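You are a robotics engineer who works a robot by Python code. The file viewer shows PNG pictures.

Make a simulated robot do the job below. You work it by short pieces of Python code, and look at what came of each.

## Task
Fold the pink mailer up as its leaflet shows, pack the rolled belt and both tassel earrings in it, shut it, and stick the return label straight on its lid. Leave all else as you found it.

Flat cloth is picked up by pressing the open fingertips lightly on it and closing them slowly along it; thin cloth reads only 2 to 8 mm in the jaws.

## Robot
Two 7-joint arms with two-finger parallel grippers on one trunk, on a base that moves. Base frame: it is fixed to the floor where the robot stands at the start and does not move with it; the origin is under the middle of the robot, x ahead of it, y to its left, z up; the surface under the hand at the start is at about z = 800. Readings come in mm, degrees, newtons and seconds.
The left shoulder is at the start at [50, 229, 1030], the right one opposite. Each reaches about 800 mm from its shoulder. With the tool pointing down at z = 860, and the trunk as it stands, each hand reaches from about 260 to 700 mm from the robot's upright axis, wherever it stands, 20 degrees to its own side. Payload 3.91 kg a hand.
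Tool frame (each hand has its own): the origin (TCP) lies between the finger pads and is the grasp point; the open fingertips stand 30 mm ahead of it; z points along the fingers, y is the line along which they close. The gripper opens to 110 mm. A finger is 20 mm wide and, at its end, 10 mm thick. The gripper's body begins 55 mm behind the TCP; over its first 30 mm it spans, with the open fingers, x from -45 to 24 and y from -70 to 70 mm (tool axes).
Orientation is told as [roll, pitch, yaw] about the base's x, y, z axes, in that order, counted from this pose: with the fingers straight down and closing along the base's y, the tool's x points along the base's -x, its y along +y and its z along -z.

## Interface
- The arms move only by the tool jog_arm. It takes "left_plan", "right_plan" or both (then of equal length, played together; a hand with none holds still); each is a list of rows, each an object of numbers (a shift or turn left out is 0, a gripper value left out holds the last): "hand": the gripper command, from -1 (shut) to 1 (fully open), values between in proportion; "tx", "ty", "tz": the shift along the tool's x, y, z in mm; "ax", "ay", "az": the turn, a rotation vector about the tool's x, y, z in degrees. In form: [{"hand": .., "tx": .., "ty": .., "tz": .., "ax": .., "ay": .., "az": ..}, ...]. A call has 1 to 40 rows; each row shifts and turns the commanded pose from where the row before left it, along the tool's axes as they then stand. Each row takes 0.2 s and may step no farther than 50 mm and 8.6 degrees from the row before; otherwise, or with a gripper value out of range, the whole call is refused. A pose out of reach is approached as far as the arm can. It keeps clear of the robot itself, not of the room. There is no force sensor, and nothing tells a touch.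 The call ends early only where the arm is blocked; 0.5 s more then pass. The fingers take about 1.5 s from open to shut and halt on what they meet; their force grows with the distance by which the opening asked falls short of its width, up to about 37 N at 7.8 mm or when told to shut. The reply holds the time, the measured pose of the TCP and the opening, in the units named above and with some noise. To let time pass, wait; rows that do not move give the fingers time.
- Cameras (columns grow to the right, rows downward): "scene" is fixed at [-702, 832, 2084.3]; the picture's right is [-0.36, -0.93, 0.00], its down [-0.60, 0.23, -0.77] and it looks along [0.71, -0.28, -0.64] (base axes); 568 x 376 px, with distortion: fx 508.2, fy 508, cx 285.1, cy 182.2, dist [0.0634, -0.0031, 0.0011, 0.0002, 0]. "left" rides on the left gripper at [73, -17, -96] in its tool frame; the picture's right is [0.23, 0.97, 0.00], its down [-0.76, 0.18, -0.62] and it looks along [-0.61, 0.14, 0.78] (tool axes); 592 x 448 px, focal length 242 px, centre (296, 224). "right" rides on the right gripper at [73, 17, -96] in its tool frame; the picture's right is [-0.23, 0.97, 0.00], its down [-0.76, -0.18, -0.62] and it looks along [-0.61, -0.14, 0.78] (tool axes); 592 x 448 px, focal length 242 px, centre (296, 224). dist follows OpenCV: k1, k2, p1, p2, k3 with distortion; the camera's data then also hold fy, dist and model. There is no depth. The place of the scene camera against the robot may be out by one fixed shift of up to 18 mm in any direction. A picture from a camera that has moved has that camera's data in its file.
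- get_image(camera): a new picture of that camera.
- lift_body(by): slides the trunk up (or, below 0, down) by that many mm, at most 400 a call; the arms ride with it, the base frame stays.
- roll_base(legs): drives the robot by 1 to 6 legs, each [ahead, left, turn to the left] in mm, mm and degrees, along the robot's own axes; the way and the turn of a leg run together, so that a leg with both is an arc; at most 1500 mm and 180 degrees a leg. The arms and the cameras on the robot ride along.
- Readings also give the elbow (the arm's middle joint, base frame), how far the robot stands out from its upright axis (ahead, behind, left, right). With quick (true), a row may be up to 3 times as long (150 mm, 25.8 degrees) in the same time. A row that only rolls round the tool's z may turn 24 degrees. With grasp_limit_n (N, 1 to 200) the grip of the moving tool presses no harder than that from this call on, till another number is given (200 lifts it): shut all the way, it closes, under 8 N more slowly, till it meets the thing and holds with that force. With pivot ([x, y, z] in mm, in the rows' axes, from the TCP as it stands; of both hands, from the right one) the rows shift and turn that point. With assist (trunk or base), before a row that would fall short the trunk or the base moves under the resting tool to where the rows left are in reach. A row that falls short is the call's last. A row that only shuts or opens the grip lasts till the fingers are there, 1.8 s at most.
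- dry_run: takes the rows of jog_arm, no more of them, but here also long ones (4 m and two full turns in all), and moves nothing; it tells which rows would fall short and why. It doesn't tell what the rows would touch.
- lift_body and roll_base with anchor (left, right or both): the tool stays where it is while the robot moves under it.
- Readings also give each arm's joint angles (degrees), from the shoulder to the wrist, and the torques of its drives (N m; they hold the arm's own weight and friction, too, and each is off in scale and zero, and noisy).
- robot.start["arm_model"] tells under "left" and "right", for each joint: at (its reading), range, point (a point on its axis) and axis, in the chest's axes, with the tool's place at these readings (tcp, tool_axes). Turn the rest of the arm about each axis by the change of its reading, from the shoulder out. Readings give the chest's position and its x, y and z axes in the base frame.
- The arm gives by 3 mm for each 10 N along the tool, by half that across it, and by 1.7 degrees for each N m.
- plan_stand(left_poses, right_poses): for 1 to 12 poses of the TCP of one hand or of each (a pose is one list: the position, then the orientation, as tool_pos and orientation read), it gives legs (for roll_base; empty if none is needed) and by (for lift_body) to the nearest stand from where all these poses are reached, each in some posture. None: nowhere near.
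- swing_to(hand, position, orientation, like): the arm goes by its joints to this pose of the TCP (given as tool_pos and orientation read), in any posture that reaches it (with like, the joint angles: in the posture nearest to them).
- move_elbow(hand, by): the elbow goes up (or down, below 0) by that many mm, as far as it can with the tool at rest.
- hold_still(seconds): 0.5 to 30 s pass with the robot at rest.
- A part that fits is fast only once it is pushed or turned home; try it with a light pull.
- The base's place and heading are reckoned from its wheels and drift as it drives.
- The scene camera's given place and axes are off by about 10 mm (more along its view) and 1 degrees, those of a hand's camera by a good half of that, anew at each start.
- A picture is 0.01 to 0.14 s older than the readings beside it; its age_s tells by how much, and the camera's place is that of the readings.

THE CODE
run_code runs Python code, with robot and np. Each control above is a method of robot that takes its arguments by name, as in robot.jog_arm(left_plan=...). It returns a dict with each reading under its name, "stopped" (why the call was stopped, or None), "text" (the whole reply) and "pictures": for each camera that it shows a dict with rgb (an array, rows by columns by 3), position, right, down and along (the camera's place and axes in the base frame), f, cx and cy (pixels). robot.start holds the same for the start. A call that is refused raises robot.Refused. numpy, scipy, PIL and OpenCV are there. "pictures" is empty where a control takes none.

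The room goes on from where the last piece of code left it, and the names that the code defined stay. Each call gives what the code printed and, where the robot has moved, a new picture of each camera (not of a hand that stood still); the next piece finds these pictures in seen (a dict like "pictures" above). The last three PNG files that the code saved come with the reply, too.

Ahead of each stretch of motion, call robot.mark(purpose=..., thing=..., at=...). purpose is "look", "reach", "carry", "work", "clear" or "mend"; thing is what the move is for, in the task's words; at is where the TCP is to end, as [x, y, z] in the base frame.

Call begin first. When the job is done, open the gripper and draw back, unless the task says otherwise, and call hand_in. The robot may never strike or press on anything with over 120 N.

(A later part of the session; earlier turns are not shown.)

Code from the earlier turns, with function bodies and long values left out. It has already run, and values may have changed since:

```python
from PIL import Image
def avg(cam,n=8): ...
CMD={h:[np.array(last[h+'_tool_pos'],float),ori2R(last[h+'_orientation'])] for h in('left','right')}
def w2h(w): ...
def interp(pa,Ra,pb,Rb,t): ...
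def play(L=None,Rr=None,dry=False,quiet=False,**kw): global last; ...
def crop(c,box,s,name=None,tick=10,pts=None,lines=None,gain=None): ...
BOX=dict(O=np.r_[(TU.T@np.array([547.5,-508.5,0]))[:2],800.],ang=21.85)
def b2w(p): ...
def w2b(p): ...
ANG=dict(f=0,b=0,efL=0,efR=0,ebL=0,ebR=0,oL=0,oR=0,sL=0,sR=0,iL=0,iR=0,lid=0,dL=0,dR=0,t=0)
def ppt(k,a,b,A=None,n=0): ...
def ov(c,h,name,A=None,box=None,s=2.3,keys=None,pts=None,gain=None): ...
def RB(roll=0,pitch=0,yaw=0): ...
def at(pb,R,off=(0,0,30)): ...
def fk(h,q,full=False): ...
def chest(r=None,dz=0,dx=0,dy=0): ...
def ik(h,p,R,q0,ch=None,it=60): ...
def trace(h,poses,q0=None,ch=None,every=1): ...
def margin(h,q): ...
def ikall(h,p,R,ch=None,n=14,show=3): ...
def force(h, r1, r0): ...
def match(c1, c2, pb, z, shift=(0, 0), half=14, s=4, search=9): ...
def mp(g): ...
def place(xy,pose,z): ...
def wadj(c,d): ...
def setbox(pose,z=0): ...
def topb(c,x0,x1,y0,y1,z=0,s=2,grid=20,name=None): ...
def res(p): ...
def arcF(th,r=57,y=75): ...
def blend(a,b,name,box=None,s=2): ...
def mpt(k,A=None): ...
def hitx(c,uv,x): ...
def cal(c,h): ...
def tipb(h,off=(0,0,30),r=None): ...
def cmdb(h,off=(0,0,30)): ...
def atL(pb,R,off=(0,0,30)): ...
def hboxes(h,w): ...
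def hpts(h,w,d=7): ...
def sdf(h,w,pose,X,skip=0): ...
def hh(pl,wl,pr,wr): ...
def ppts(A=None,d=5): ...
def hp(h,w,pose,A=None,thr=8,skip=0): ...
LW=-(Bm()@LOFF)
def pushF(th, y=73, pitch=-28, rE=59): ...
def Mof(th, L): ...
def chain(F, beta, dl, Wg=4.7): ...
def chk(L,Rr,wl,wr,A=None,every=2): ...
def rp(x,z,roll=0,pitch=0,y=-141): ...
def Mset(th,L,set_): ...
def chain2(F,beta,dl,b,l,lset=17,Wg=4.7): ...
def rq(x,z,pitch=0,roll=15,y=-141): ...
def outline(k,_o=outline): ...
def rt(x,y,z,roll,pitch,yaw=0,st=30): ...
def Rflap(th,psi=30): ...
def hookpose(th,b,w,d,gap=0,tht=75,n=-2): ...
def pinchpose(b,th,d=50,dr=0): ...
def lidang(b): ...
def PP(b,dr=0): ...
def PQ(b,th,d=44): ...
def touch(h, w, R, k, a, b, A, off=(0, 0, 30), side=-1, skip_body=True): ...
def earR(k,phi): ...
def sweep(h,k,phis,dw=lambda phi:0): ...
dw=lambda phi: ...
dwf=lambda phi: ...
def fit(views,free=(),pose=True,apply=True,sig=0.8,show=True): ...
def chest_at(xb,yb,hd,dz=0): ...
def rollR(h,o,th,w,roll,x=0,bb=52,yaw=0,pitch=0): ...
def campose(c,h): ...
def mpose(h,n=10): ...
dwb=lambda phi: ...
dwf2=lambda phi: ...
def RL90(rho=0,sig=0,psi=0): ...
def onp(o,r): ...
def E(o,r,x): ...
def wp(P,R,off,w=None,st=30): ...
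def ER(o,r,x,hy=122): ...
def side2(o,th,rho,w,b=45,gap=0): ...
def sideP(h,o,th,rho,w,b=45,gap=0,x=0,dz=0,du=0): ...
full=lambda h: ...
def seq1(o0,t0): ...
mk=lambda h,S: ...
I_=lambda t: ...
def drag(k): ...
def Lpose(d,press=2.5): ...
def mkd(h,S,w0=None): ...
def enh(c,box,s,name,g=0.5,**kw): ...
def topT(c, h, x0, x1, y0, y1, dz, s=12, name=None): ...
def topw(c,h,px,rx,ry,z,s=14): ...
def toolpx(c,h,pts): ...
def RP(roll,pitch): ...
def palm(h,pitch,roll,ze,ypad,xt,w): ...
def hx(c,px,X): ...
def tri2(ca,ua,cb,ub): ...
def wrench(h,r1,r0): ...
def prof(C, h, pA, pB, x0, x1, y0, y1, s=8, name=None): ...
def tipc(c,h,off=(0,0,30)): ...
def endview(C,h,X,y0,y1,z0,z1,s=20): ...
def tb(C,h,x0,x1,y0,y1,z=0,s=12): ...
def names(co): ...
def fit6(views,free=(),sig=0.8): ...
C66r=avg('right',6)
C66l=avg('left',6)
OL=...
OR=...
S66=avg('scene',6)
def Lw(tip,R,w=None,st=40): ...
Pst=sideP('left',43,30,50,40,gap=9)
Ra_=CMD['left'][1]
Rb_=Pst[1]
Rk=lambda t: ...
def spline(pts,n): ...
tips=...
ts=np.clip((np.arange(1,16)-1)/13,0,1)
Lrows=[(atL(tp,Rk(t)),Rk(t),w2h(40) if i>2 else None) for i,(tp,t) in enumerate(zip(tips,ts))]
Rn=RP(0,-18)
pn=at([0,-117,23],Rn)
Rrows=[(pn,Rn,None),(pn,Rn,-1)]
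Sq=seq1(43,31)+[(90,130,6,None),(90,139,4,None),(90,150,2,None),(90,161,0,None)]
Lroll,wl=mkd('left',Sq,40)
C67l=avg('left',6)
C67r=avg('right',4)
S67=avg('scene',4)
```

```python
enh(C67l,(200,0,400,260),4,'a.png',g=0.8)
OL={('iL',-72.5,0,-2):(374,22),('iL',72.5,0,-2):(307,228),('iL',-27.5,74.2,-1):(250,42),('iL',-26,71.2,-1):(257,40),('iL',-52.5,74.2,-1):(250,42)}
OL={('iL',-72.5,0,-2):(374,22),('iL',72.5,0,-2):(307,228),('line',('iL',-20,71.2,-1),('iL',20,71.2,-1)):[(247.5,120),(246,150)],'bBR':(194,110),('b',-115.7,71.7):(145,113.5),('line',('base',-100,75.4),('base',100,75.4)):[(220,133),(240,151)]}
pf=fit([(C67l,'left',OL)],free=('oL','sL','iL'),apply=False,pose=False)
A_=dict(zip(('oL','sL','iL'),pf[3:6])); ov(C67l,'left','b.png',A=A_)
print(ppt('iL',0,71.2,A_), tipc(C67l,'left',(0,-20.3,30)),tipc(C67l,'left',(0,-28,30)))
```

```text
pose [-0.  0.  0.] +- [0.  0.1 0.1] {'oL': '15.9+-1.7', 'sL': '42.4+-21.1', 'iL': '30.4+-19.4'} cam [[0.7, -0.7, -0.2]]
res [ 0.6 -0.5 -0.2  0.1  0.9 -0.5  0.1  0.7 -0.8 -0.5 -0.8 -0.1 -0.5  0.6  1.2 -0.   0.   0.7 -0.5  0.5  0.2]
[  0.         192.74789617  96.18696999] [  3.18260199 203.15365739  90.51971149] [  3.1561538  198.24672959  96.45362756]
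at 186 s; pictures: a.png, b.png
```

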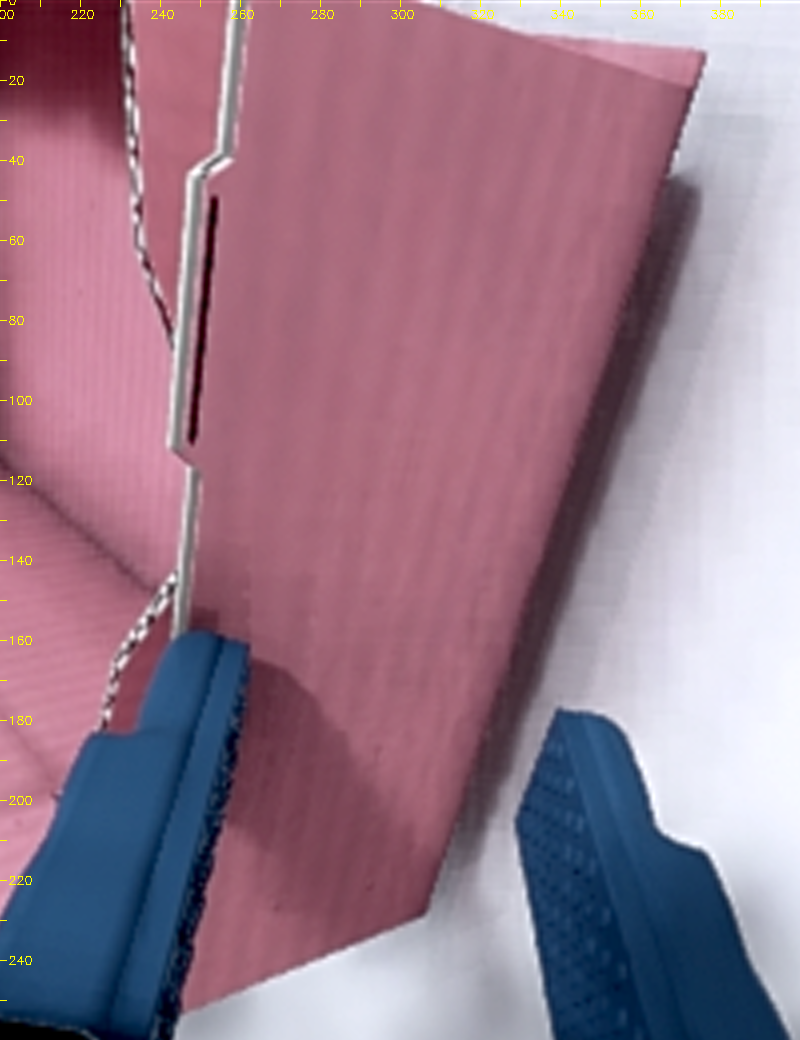

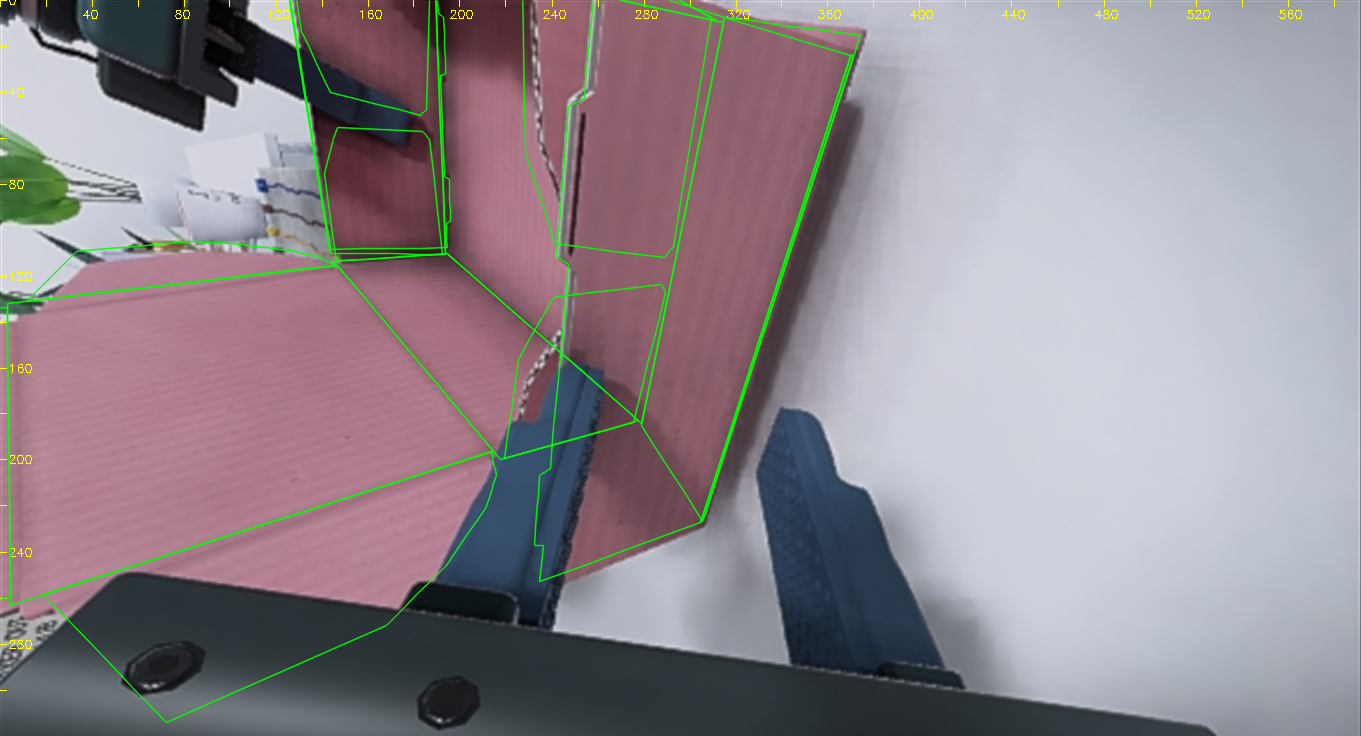

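```python
Rq=CMD['left'][1]
rows=[(atL([0,231,77],Rq),Rq,None),(atL([0,246,74],Rq),Rq,None)]
robot.mark(purpose='mend',thing='left side wall of the pink mailer: free its edge from the fingertip',at=rows[-1][0].tolist())
r67=play(rows,None)
C68l=avg('left',6)
ov(C68l,'left','a.png',A={'oL':33,'sL':13,'iL':17})
```

```text
left pos [621.8  -8.4 896.1] ori [-50.0, 0.0, 9.1] w 40.3 | err [ 2.1 -0.5  1.2] [-0.   0.  -0.3] q [77, 64, -96, 81, 140, -66, -4]
right pos [ 672.8 -392.1  857.8] ori [0.2, -18.3, 9.3] w 8.9 | err [-1.3  0.6  2.9] [ 0.2 -0.3 -0. ] q [103, 25, -127, 110, -111, 56, -86]
t 187.4 stopped None chest [212.4, -376.5, 1149.0]
at 187 s; pictures: scene, left, a.png
```

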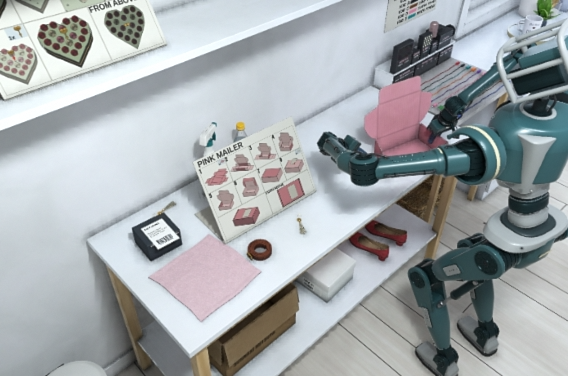

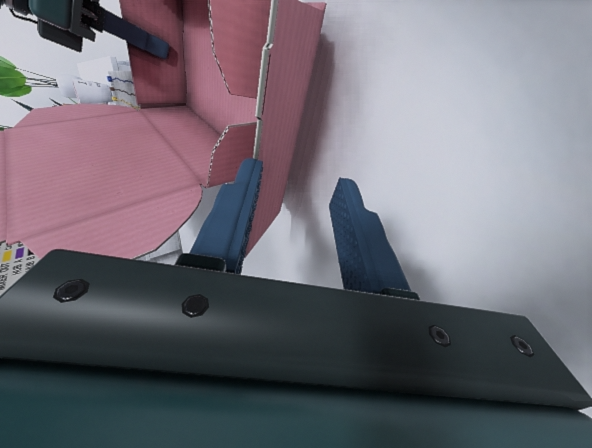

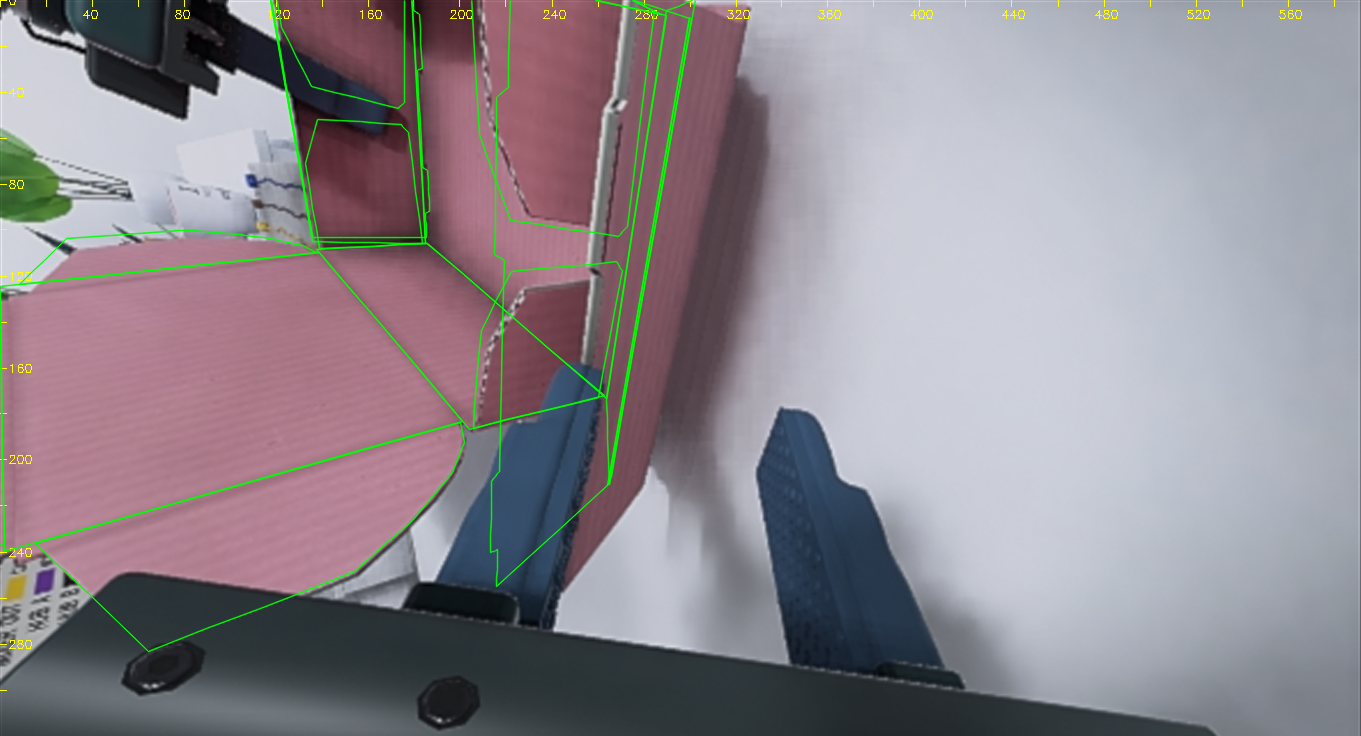

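```python
enh(C68l,(190,0,370,260),4,'a.png',g=0.8)
OL={('iL',-72.5,0,-2):(323,10),('iL',72.5,0,-2):(281,209),('line',('iL',-20,71.2,-1),('iL',20,71.2,-1)):[(258.5,125),(256.5,150)],('iL',-26,71.2,-1):(259,118),'bBR':(186.5,105),('b',-115.7,71.7):(137,107.5),('efL',54.2,72,-1):(230,94),('ebL',54.2,72,-1):(228,127),('ebL',70,0,-1):(207,186)}
pf=fit([(C68l,'left',OL)],free=('oL','sL','iL','efL','ebL','f','b'),apply=False,pose=False)
A_=dict(zip(('oL','sL','iL','efL','ebL','f','b'),pf[3:10])); ov(C68l,'left','b.png',A=A_)
print(ppt('iL',0,71.2,A_,-1), tipc(C68l,'left',(0,-20.3,30)),tipc(C68l,'left',(0,-28,30)))
```

```text
pose [-0. -0. -0.] +- [0. 0. 0.] {'oL': '-106.3+-5.8', 'sL': '-158.8+-84.6', 'iL': '73.8+-91.1', 'efL': '69.7+-1.8', 'ebL': '72.5+-1.1', 'f': '83.7+-0.8', 'b': '85.6+-0.7'} cam [[0.0, 0.1, -0.1]]
res [ -0.    0.   -0.1  -0.5  17.6  14.3 -64.4  -0.3  -1.6   9.1 -73.1  -2.   -0.    0.4   1.   -0.    0.    0.8  -0.5  -1.5   1.1  -0.   -0.   -0.   -2.5  -2.9
   0.9  -0.2  -0.1  -0.   -0. ]
[  0.          28.01912564 -48.2609186 ] [  2.13732694 231.13779114  89.99445866] [  2.1091362  226.19088193  95.89507681]
at 187 s; pictures: a.png, b.png
```

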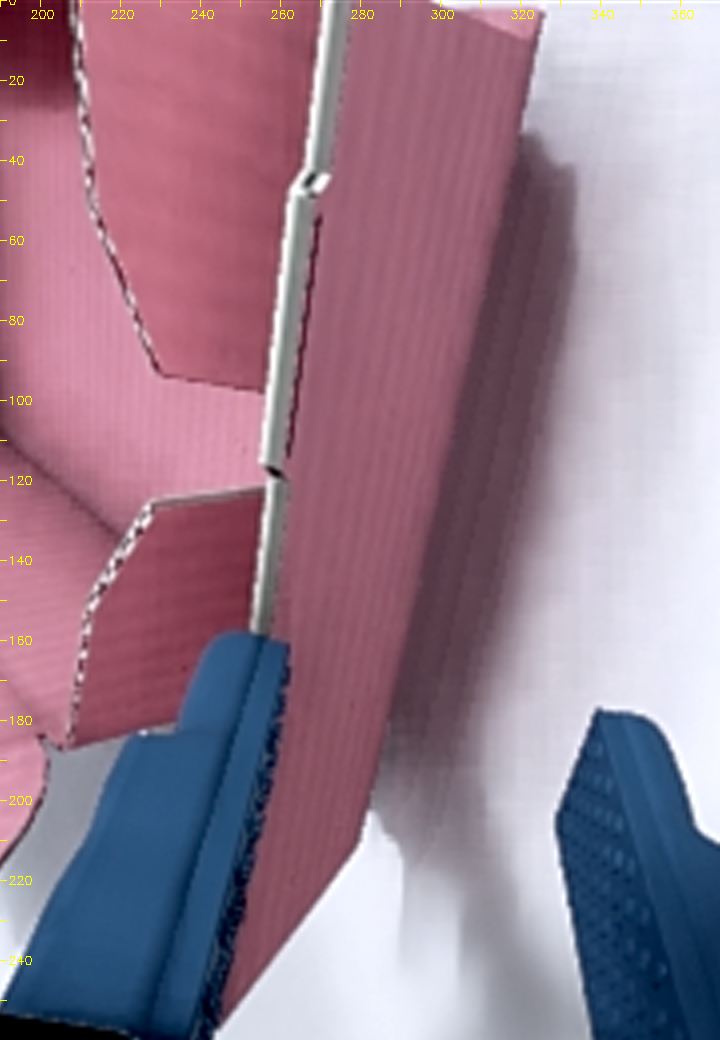

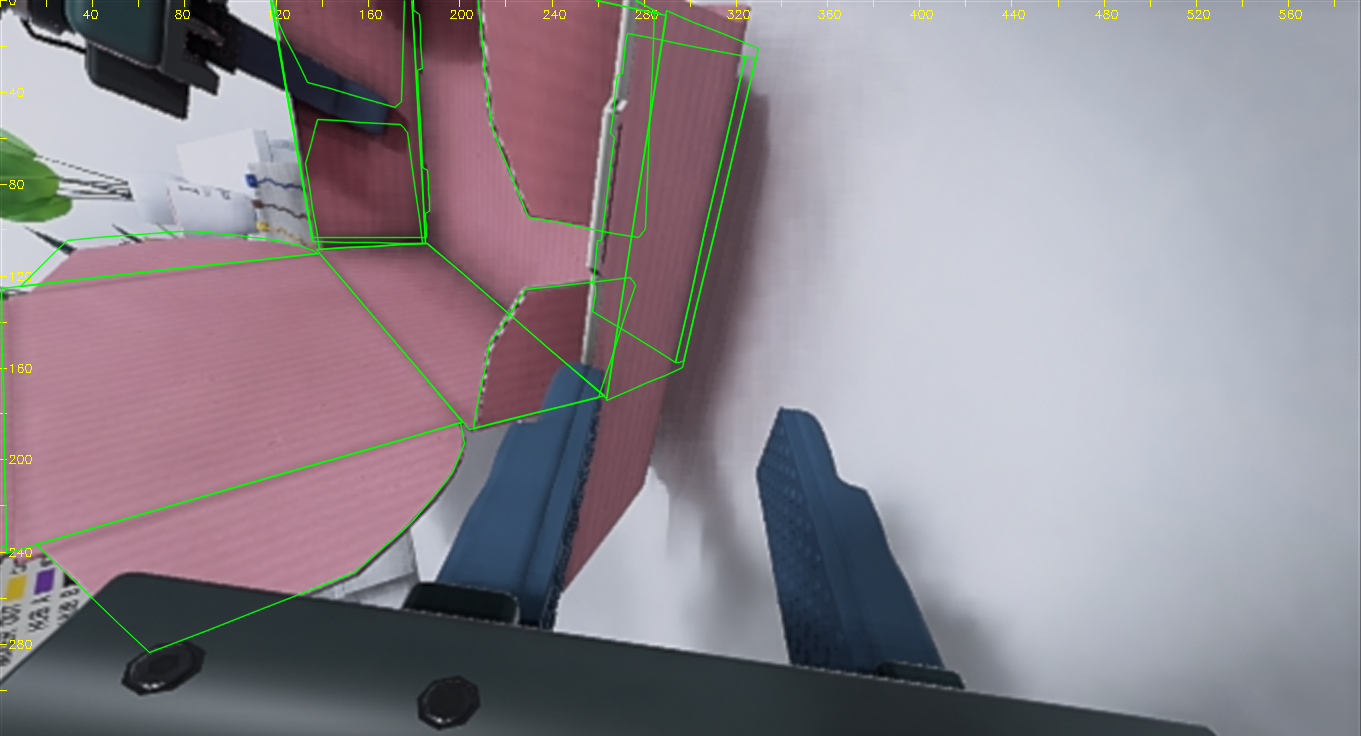

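```python
ANG.update(oL=19,sL=20,iL=23,efL=70,ebL=72.5,f=84.5,b=85.6)
pf=fit([(C68l,'left',OL)],free=('oL','sL','iL','efL','ebL','f','b'),apply=False,pose=False)
print(ppt('iL',0,71.2,dict(zip(('oL','sL','iL'),pf[3:6])),-1))
Rq=CMD['left'][1]
Sq=[(28,30,50,40,27,7),(33,33,50,40,26),(40,37,50,40,28),(47,40,50,40,31),(54,42,50,40,35)]
rows=[(atL([0,256,66],Rq),Rq,None),(atL([0,250,50],Rq),Rq,None)]+mk('left',Sq)
for q in rows: print(w2b(q[0]+q[1]@[0,0,30]+LW).round(0),hp('left',40,q[:2],{'oL':28,'sL':14,'iL':16},thr=15))
```

```text
pose [-0. -0.  0.] +- [0.1 0.  0. ] {'oL': '23.1+-2.4', 'sL': '30.3+-28.7', 'iL': '4.7+-26.4', 'efL': '72.9+-1.6', 'ebL': '71.7+-0.9', 'f': '85.2+-0.6', 'b': '84.5+-0.5'} cam [[1.9, -0.0, 0.4]]
res [ 1.6  0.3  0.3  0.2  0.8 -2.5  1.4  0.2 -1.   0.8 -0.7 -1.7 -1.5  1.   0.6  0.  -0.   0.5 -0.3 -0.8  0.5 -0.  -0.   0.2  0.1  0.2 -0.3  0.  -0.   0.  -0. ]
[  0.         227.01325948  93.19012404]
[ -0. 256.  66.] {'iL': (14.4, 2)}
[ -0. 250.  50.] {}
[ -0. 227.  35.] {'iL': (7.1, 2), 'table': np.float64(13.6)}
[  0. 214.  46.] {'iL': (-4.6, 3)}
[ -0. 203.  58.] {'iL': (4.2, 3)}
[ -0. 191.  70.] {'iL': (5.6, 0)}
[  0. 178.  80.] {'iL': (-4.8, 0)}
at 187 s; pictures: none, as the robot has not moved
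```

```python
robot.mark(purpose='work',thing='left side wall of the pink mailer: raise it against the ears',at=rows[-1][0].tolist())
r68=play(rows,None)
C69l=avg('left',6)
ov(C69l,'left','a.png',A={'oL':54,'sL':20,'iL':22,'efL':85,'ebL':85})
S69=avg('scene',4); ov(S69,'scene','b.png',box=(320,80,460,200),s=6,A={'oL':54,'sL':20,'iL':22,'efL':85,'ebL':85})
```

```text
left pos [630.8 -75.2 902.9] ori [-49.9, 0.0, 9.0] w 40.1 | err [ 0.  -0.2  2.1] [ 0.1  0.  -0.4] q [79, 61, -97, 90, 137, -57, 5]
right pos [ 672.9 -392.   857.8] ori [0.5, -18.3, 9.4] w 8.9 | err [-1.2  0.7  2.9] [ 0.5 -0.2  0.2] q [103, 25, -127, 110, -111, 56, -86]
t 189.2 stopped None chest [212.4, -376.4, 1149.0]
at 189 s; pictures: scene, left, a.png, b.png
```

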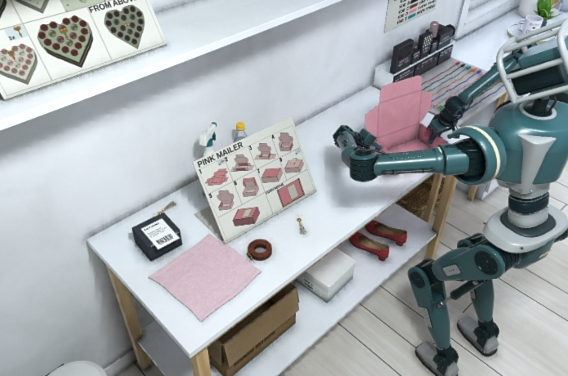

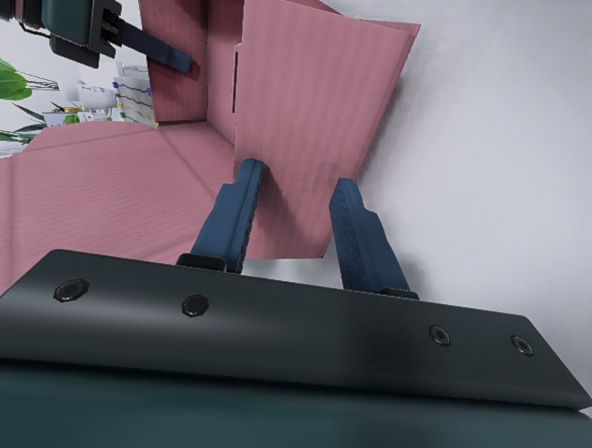

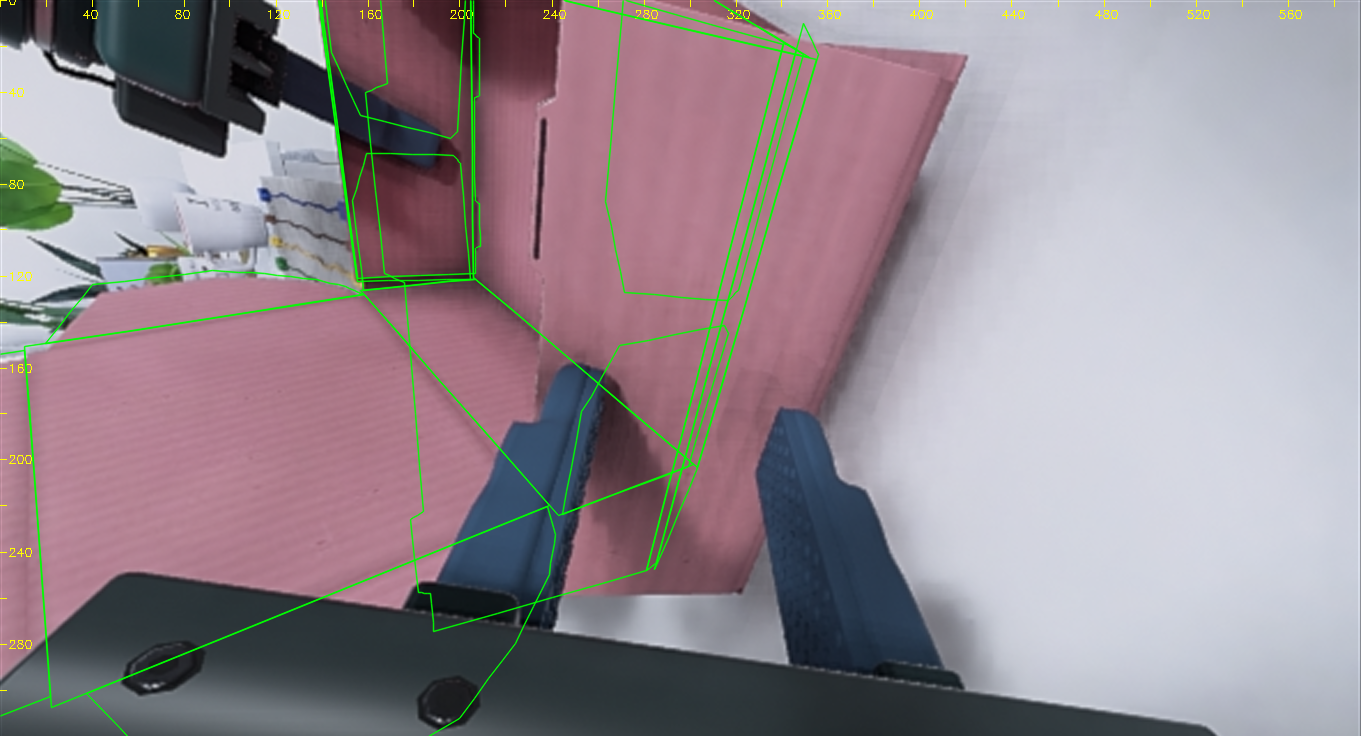

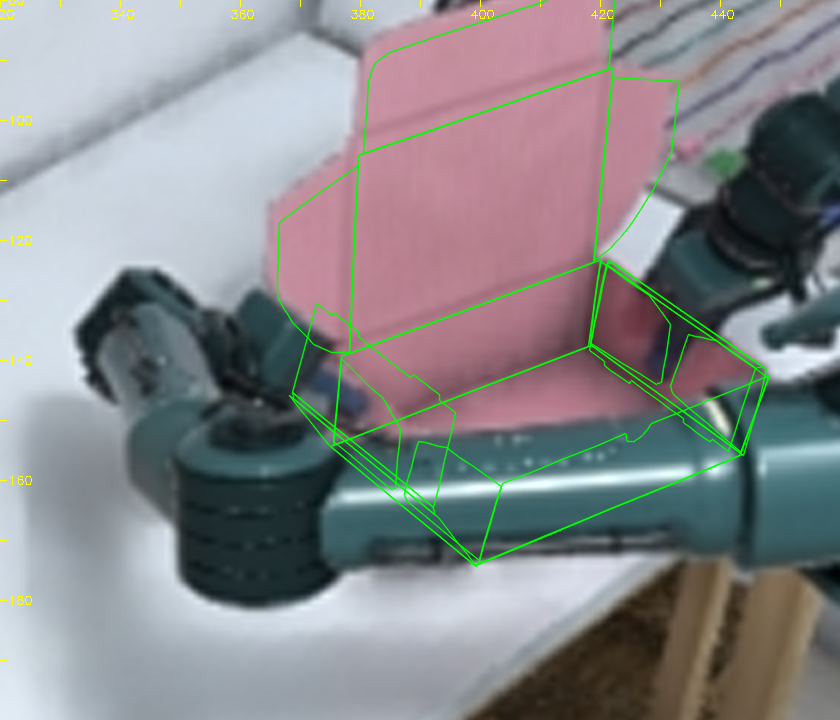

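```python
enh(C69l,(220,0,440,270),4,'a.png',g=0.9)
OL={('iL',-72.5,0,-2):(408,33),('iL',72.5,0,-2):(322,258),('oL',-76.7,72.2,-2):(420,24),('line',('iL',-20,71.2,-1),('iL',20,71.2,-1)):[(235.5,125),(234.5,150)],('iL',-27.5,74.2,-1):(231.5,112),('iL',-52.5,74.2,-1):(234,45),'bBR':(207,121),('b',-115.7,71.7):(157,126)}
ANG.update(oL=27,sL=45,iL=50)
pf=fit([(C69l,'left',OL)],free=('oL','sL','iL'),apply=False,pose=False)
A_=dict(zip(('oL','sL','iL'),pf[3:6])); ov(C69l,'left','b.png',A=A_)
print(ppt('iL',0,71.2,A_,-1), tipc(C69l,'left',(0,-20,30)),wrench('left',r68,r67),wrench('right',r68,r67))
```

```text
pose [-0.  0.  0.] +- [0.1 0.1 0.1] {'oL': '30.7+-0.9', 'sL': '48.4+-11.6', 'iL': '36.8+-12.1'} cam [[2.0, -2.7, 0.0]]
res [ 2.  -1.9  0.   2.6 -0.1 -3.8 -2.3 -0.2  0.7  0.9  0.2 -1.3 -0.3 -0.2  0.8 -0.7 -1.4  0.3 -0.7 -0.   0.   0.8  0.1  0.1 -0.2]
[  0.         151.44000807 107.43523422] [  0.17445536 165.45365937  96.67771031] (array([ 5.9, -2.8, -0.4]), array([-0.22,  0.63, -0.91])) (array([1.5, 3.1, 0.3]), array([-0.84,  0.42, -0.24]))
at 189 s; pictures: a.png, b.png
```

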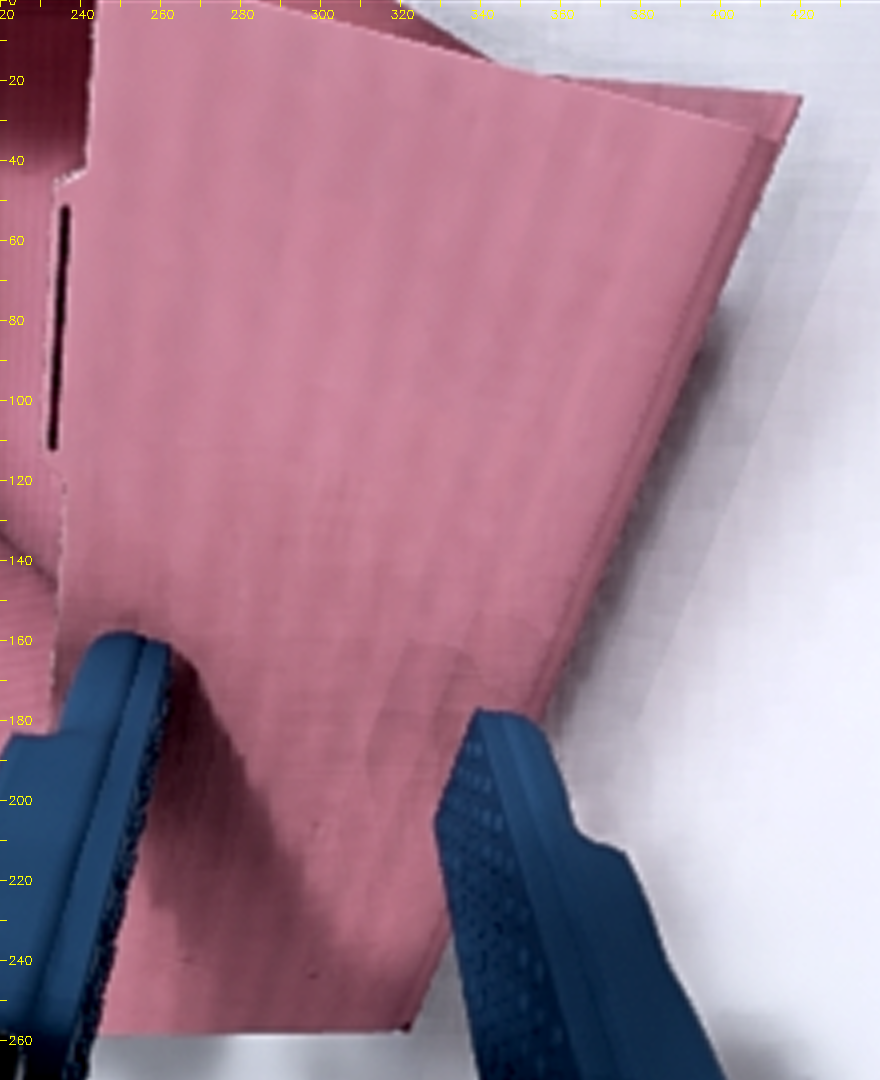

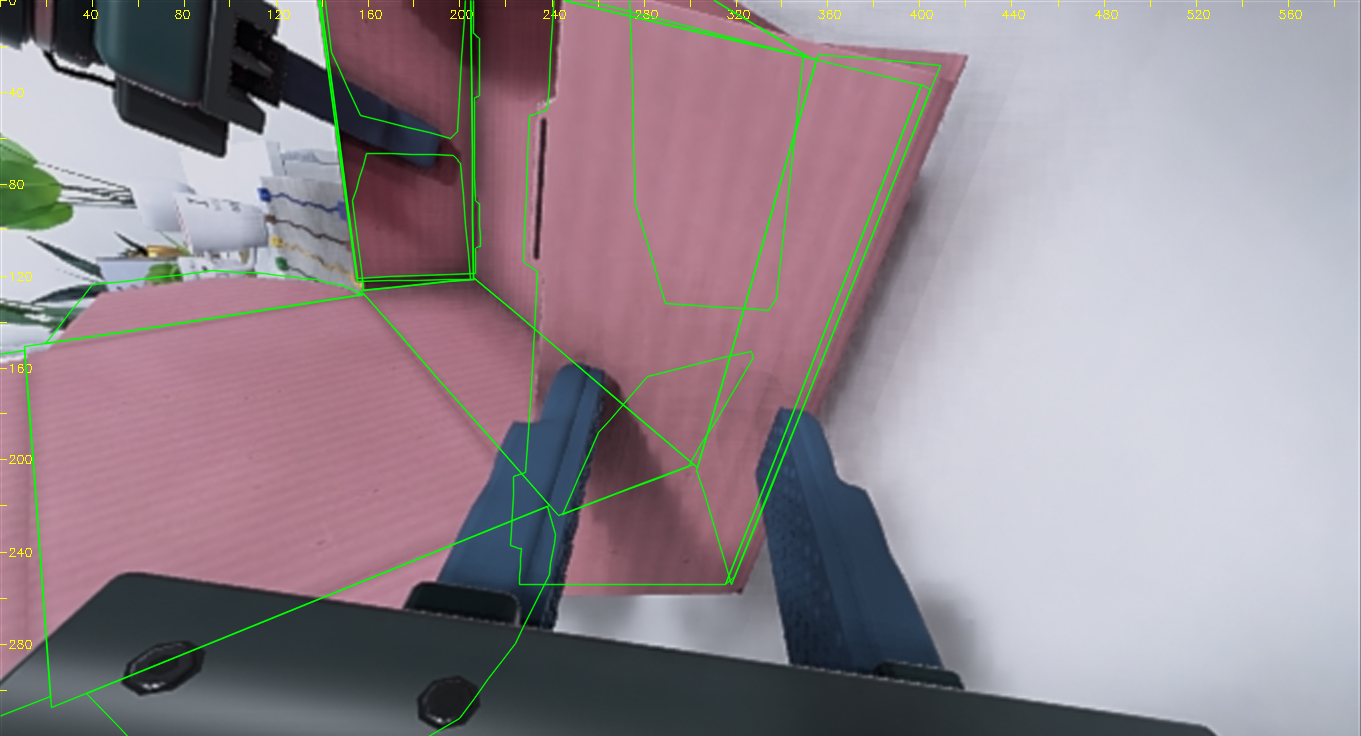

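```python
r69=robot.hold_still(seconds=2.5)
C70l=avg('left',6)
d_=np.abs(C70l['rgb'].astype(int)-C69l['rgb'].astype(int)).max(2)
Image.fromarray(np.hstack([crop(C70l,(220,0,440,270),2.5,None),crop(np.dstack([np.clip(d_*5,0,255).astype(np.uint8)]*3),(220,0,440,270),2.5,None)])).save('a.png')
```

```text
at 192 s; pictures: scene, a.png
```

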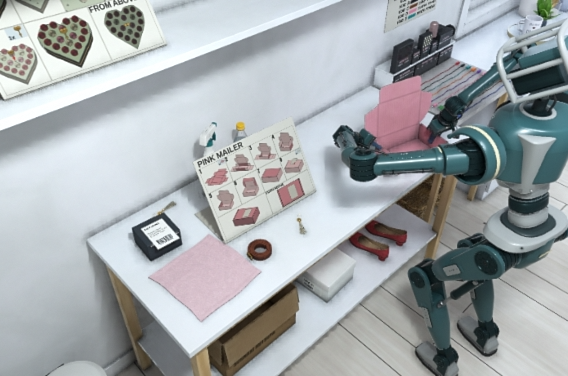

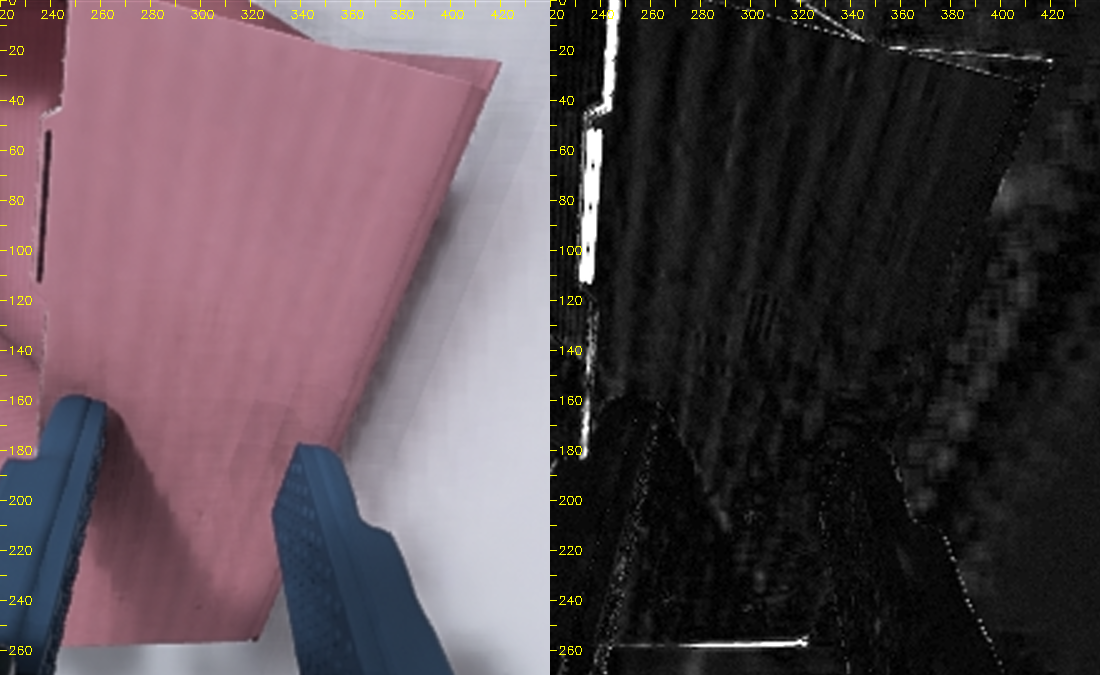

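```python
ANG.update(oL=30,sL=17,iL=20,efL=71.5,ebL=72,f=84.8,b=85.2)
def eartop(A,b=42):
    a=70-4*b/49; return ppt('efL',a,b,A,-1),ppt('ebL',a,b,A,-1)
for A_ in({},{'f':87,'b':87,'efL':72,'ebL':72},{'f':89,'b':89,'efL':85,'ebL':85},{'f':90,'b':90,'efL':100,'ebL':100}): print([x.round(1) for x in eartop(A_)])
Ry=RL90(0,0,0); Ra_=CMD['right'][1]
Rk=lambda t:interp(np.zeros(3),Ra_,np.zeros(3),Ry,t)[1]
tips=spline([cmdb('right'),(0,-117,60),(0,-100,100),(0,-30,122),(0,60,120),(0,115,104),(0,129,84)],15)
ts=np.clip((np.arange(1,16)-2)/12,0,1)
Rrows=[(CMD['right'][0],Ra_,w2h(22))]+[(at(tp,Rk(t)),Rk(t),w2h(76) if i>2 else None) for i,(tp,t) in enumerate(zip(tips,ts))]
Lrows=mk('left',[(30,65,50,40,55),(30,45,50,40,50,2),(30,36,50,40,40,6),(30,36,50,40,28,5)])
for i,q in enumerate(Rrows): print(w2b(q[0]+q[1]@[0,0,30]).round(0),hp('right',22 if i<4 else 76,q[:2],thr=12))
Rrows=[(CMD['right'][0],Ra_,None)]*2+Rrows
chk(Lrows,Rrows,40,76)
play(None,Rrows,dry=True)
print(trace('right',[q[:2] for q in Rrows],every=3))
```

```text
[array([-42.1, 130. ,  69.9]), array([ 41.5, 129.6,  69.7])]
[array([-39.3, 129.6,  68.6]), array([ 39.3, 129.6,  68.6])]
[array([-34.8, 120.4,  67.3]), array([ 34.8, 120.4,  67.3])]
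[array([-33.9, 109.4,  66.6]), array([ 33.9, 109.4,  66.6])]
[  -0. -117.   23.] {'efR': (10.7, 0), 'ebR': (10.7, 0), 'oR': (8.3, 3), 'sR': (5.8, 1), 'iR': (4.1, 0)}
[  -0. -118.   45.] {'efR': (9.7, 0), 'ebR': (9.7, 0), 'oR': (9.3, 3), 'sR': (4.9, 1), 'iR': (3.7, 0)}
[  -0. -116.   67.] {'efR': (10.5, 2), 'oR': (7.2, 2), 'sR': (6.9, 0), 'iR': (6.4, 0)}
[  -0. -109.   88.] {'sR': (11.9, 2)}
[ -0. -96. 104.] {}
[ -0. -77. 114.] {}
[  0. -55. 120.] {}
[ -0. -32. 122.] {}
[ -0. -10. 123.] {}
[ -0.  12. 123.] {}
[ -0.  33. 122.] {}
[ -0.  55. 120.] {}
[  0.  78. 118.] {}
[  0.  99. 113.] {}
[  0. 117. 102.] {}
[ -0. 129.  84.] {}
hh [241.5, 271.8, 267.2, 251.9, 217.4, 180.7, 149.7, 119.7, 88.4]
right right hand would fall short: row 15, 16, 17, 18 (row 15: joint 7 at its end (1 is at the shoulder); short by 15.0 mm and 5.0 degrees; another posture of the arm reaches the last pose; with assist the robot looks for a place from which the rows are in reach)
0 [  86   32 -107  110 -119   71  -93] err 0.0 elbow [-133. -397.  321.]
3 [  87   33 -104  111 -117   75  -95] err 0.0 elbow [-135. -402.  325.]
6 [  94   31 -100  110 -105   77 -112] err 0.0 elbow [-130. -392.  360.]
9 [  96   20  -99  100  -95   77 -136] err 0.0 elbow [-109. -336.  375.]
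12 [  96    8  -98   86  -89   79 -160] err 0.0 elbow [ -98. -269.  373.]
15 [  90   -7  -93   66  -89   86 -172] err 55.5 elbow [-104. -189.  347.]
17 [  87  -15  -95   55  -90   85 -172] err 94.0 elbow [-116. -147.  330.]
[  87.23034676  -15.11977012  -94.90824458   54.69213047  -89.76121265   85.03033836 -172.        ]
at 192 s; pictures: scene
```

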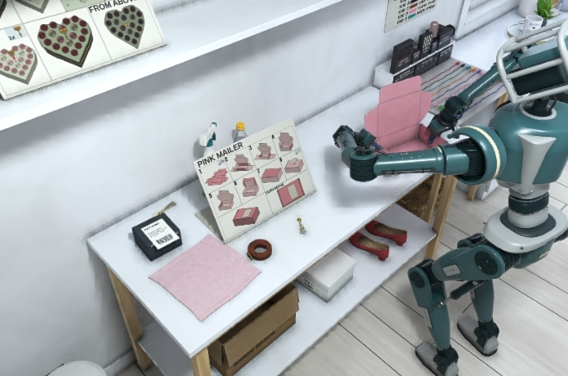

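```python
Ry=RB(0,0,-90); Ra_=CMD['right'][1]
Rk=lambda t:interp(np.zeros(3),Ra_,np.zeros(3),Ry,t)[1]
tips=spline([cmdb('right'),(0,-117,60),(0,-100,100),(0,-30,122),(0,60,120),(0,115,104),(0,129,82)],14)
ts=np.clip((np.arange(1,15)-2)/12,0,1)
Rrows=[(CMD['right'][0],Ra_,None)]*2+[(CMD['right'][0],Ra_,w2h(22))]+[(at(tp,Rk(t)),Rk(t),w2h(76) if i>2 else None) for i,(tp,t) in enumerate(zip(tips,ts))]
Lrows=mk('left',[(30,65,52,40,55),(30,45,54,40,50,2),(30,36,56,40,40,6),(30,36,56,40,32,5)])
for i,q in enumerate(Rrows[3:]): print(w2b(q[0]+q[1]@[0,0,30]).round(0),hp('right',22 if i<4 else 76,q[:2],thr=12))
for q in Lrows: print(w2b(q[0]+q[1]@[0,0,30]+LW).round(0),hp('left',40,q[:2],thr=15))
chk(Lrows,Rrows,40,76)
play(Lrows,Rrows,dry=True)
print(trace('right',[q[:2] for q in Rrows],every=4))
for o_,y_ in((30,129),(40,120),(50,110),(58,108)):
    pl=sideP('left',o_,50,56,40,32); print(o_,hh(pl[:2],40,(at([0,y_,66],Ry),Ry),66),hp('right',66,(at([0,y_,66],Ry),Ry),{'oL':o_,'sL':22,'iL':28},thr=25))
```

```text
[  -0. -118.   46.] {'efR': (9.7, 0), 'ebR': (9.7, 0), 'oR': (9.3, 2), 'sR': (4.9, 1), 'iR': (3.7, 0)}
[  -0. -115.   70.] {'efR': (10.9, 2), 'oR': (6.5, 2), 'sR': (7.3, 2), 'iR': (7.2, 0)}
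[   0. -106.   92.] {}
[  0. -90. 108.] {}
[ -0. -69. 117.] {}
[  0. -44. 121.] {}
[ -0. -20. 122.] {}
[  0.   3. 123.] {}
[ -0.  26. 122.] {}
[ -0.  49. 121.] {}
[ -0.  74. 119.] {}
[ -0.  98. 114.] {}
[  0. 117. 102.] {}
[ -0. 129.  82.] {}
[  0. 198.  76.] {'iL': (7.3, 3)}
[ -0. 218.  67.] {'iL': (-4.2, 2)}
[ -0. 225.  52.] {'iL': (6.4, 2)}
[ -0. 221.  45.] {'iL': (5.1, 2)}
hh [241.6, 271.9, 268.2, 248.2, 208.5, 169.7, 135.5, 100.6, 68.4]
left every row is in reach
right every row is in reach
0 [  86   32 -107  110 -119   71  -93] err 0.0 elbow [-133. -397.  321.]
4 [  89   33 -102  112 -114   77  -95] err 0.0 elbow [-135. -402.  338.]
8 [  97   18 -100  100  -97   83  -66] err 0.0 elbow [-106. -323.  379.]
12 [  97    0 -100   78  -88   84  -40] err 0.0 elbow [-100. -226.  378.]
16 [ 89 -15 -99  55 -86  83 -19] err 0.0 elbow [-116. -146.  338.]
[ 89.16375976 -15.41292977 -98.57805854  54.57415108 -85.77828564  82.72822957 -19.05005716]
30 (43.0, 7) {'efL': (-3.9, 2), 'ebL': (-3.6, 0)}
40 (29.9, 7) {'efL': (0.4, 2), 'ebL': (0.0, 0)}
50 (18.7, 7) {'efL': (9.2, 2), 'ebL': (8.7, 0)}
58 (7.5, 7) {'efL': (11.1, 2), 'ebL': (10.6, 0), 'iL': (14.8, 4)}
at 192 s; pictures: scene
```

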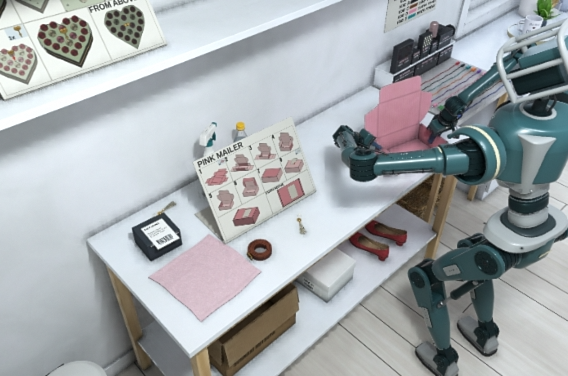

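```python
robot.mark(purpose='reach',thing='the two left ears of the pink mailer',at=Rrows[-1][0].tolist())
r70=play(Lrows,Rrows)
C71l=avg('left',6); C71r=avg('right',6)
ov(C71l,'left','a.png'); ov(C71r,'right','b.png')
print(tipc(C71r,'right'),tipc(C71l,'left'))
```

```text
left pos [623.8 -32.7 865.3] ori [-56.0, 0.2, 9.3] w 40.5 | err [ 0.3 -1.7  2.3] [-0.   0.2 -0.1] q [70, 61, -95, 78, 147, -63, -11]
right pos [ 642.1 -148.3  915.3] ori [0.1, 0.0, -80.3] w 75.6 | err [-1.   0.1 -0.1] [ 0.  -0.1  0.3] q [96, -17, -110, 55, -72, 76, -21]
t 195.7 stopped None chest [210.7, -376.2, 1151.2]
[ -1.7022959  128.05702805  81.79889847] [  0.6579122  219.77369076  44.99128831]
at 196 s; pictures: scene, right, left, a.png, b.png
```

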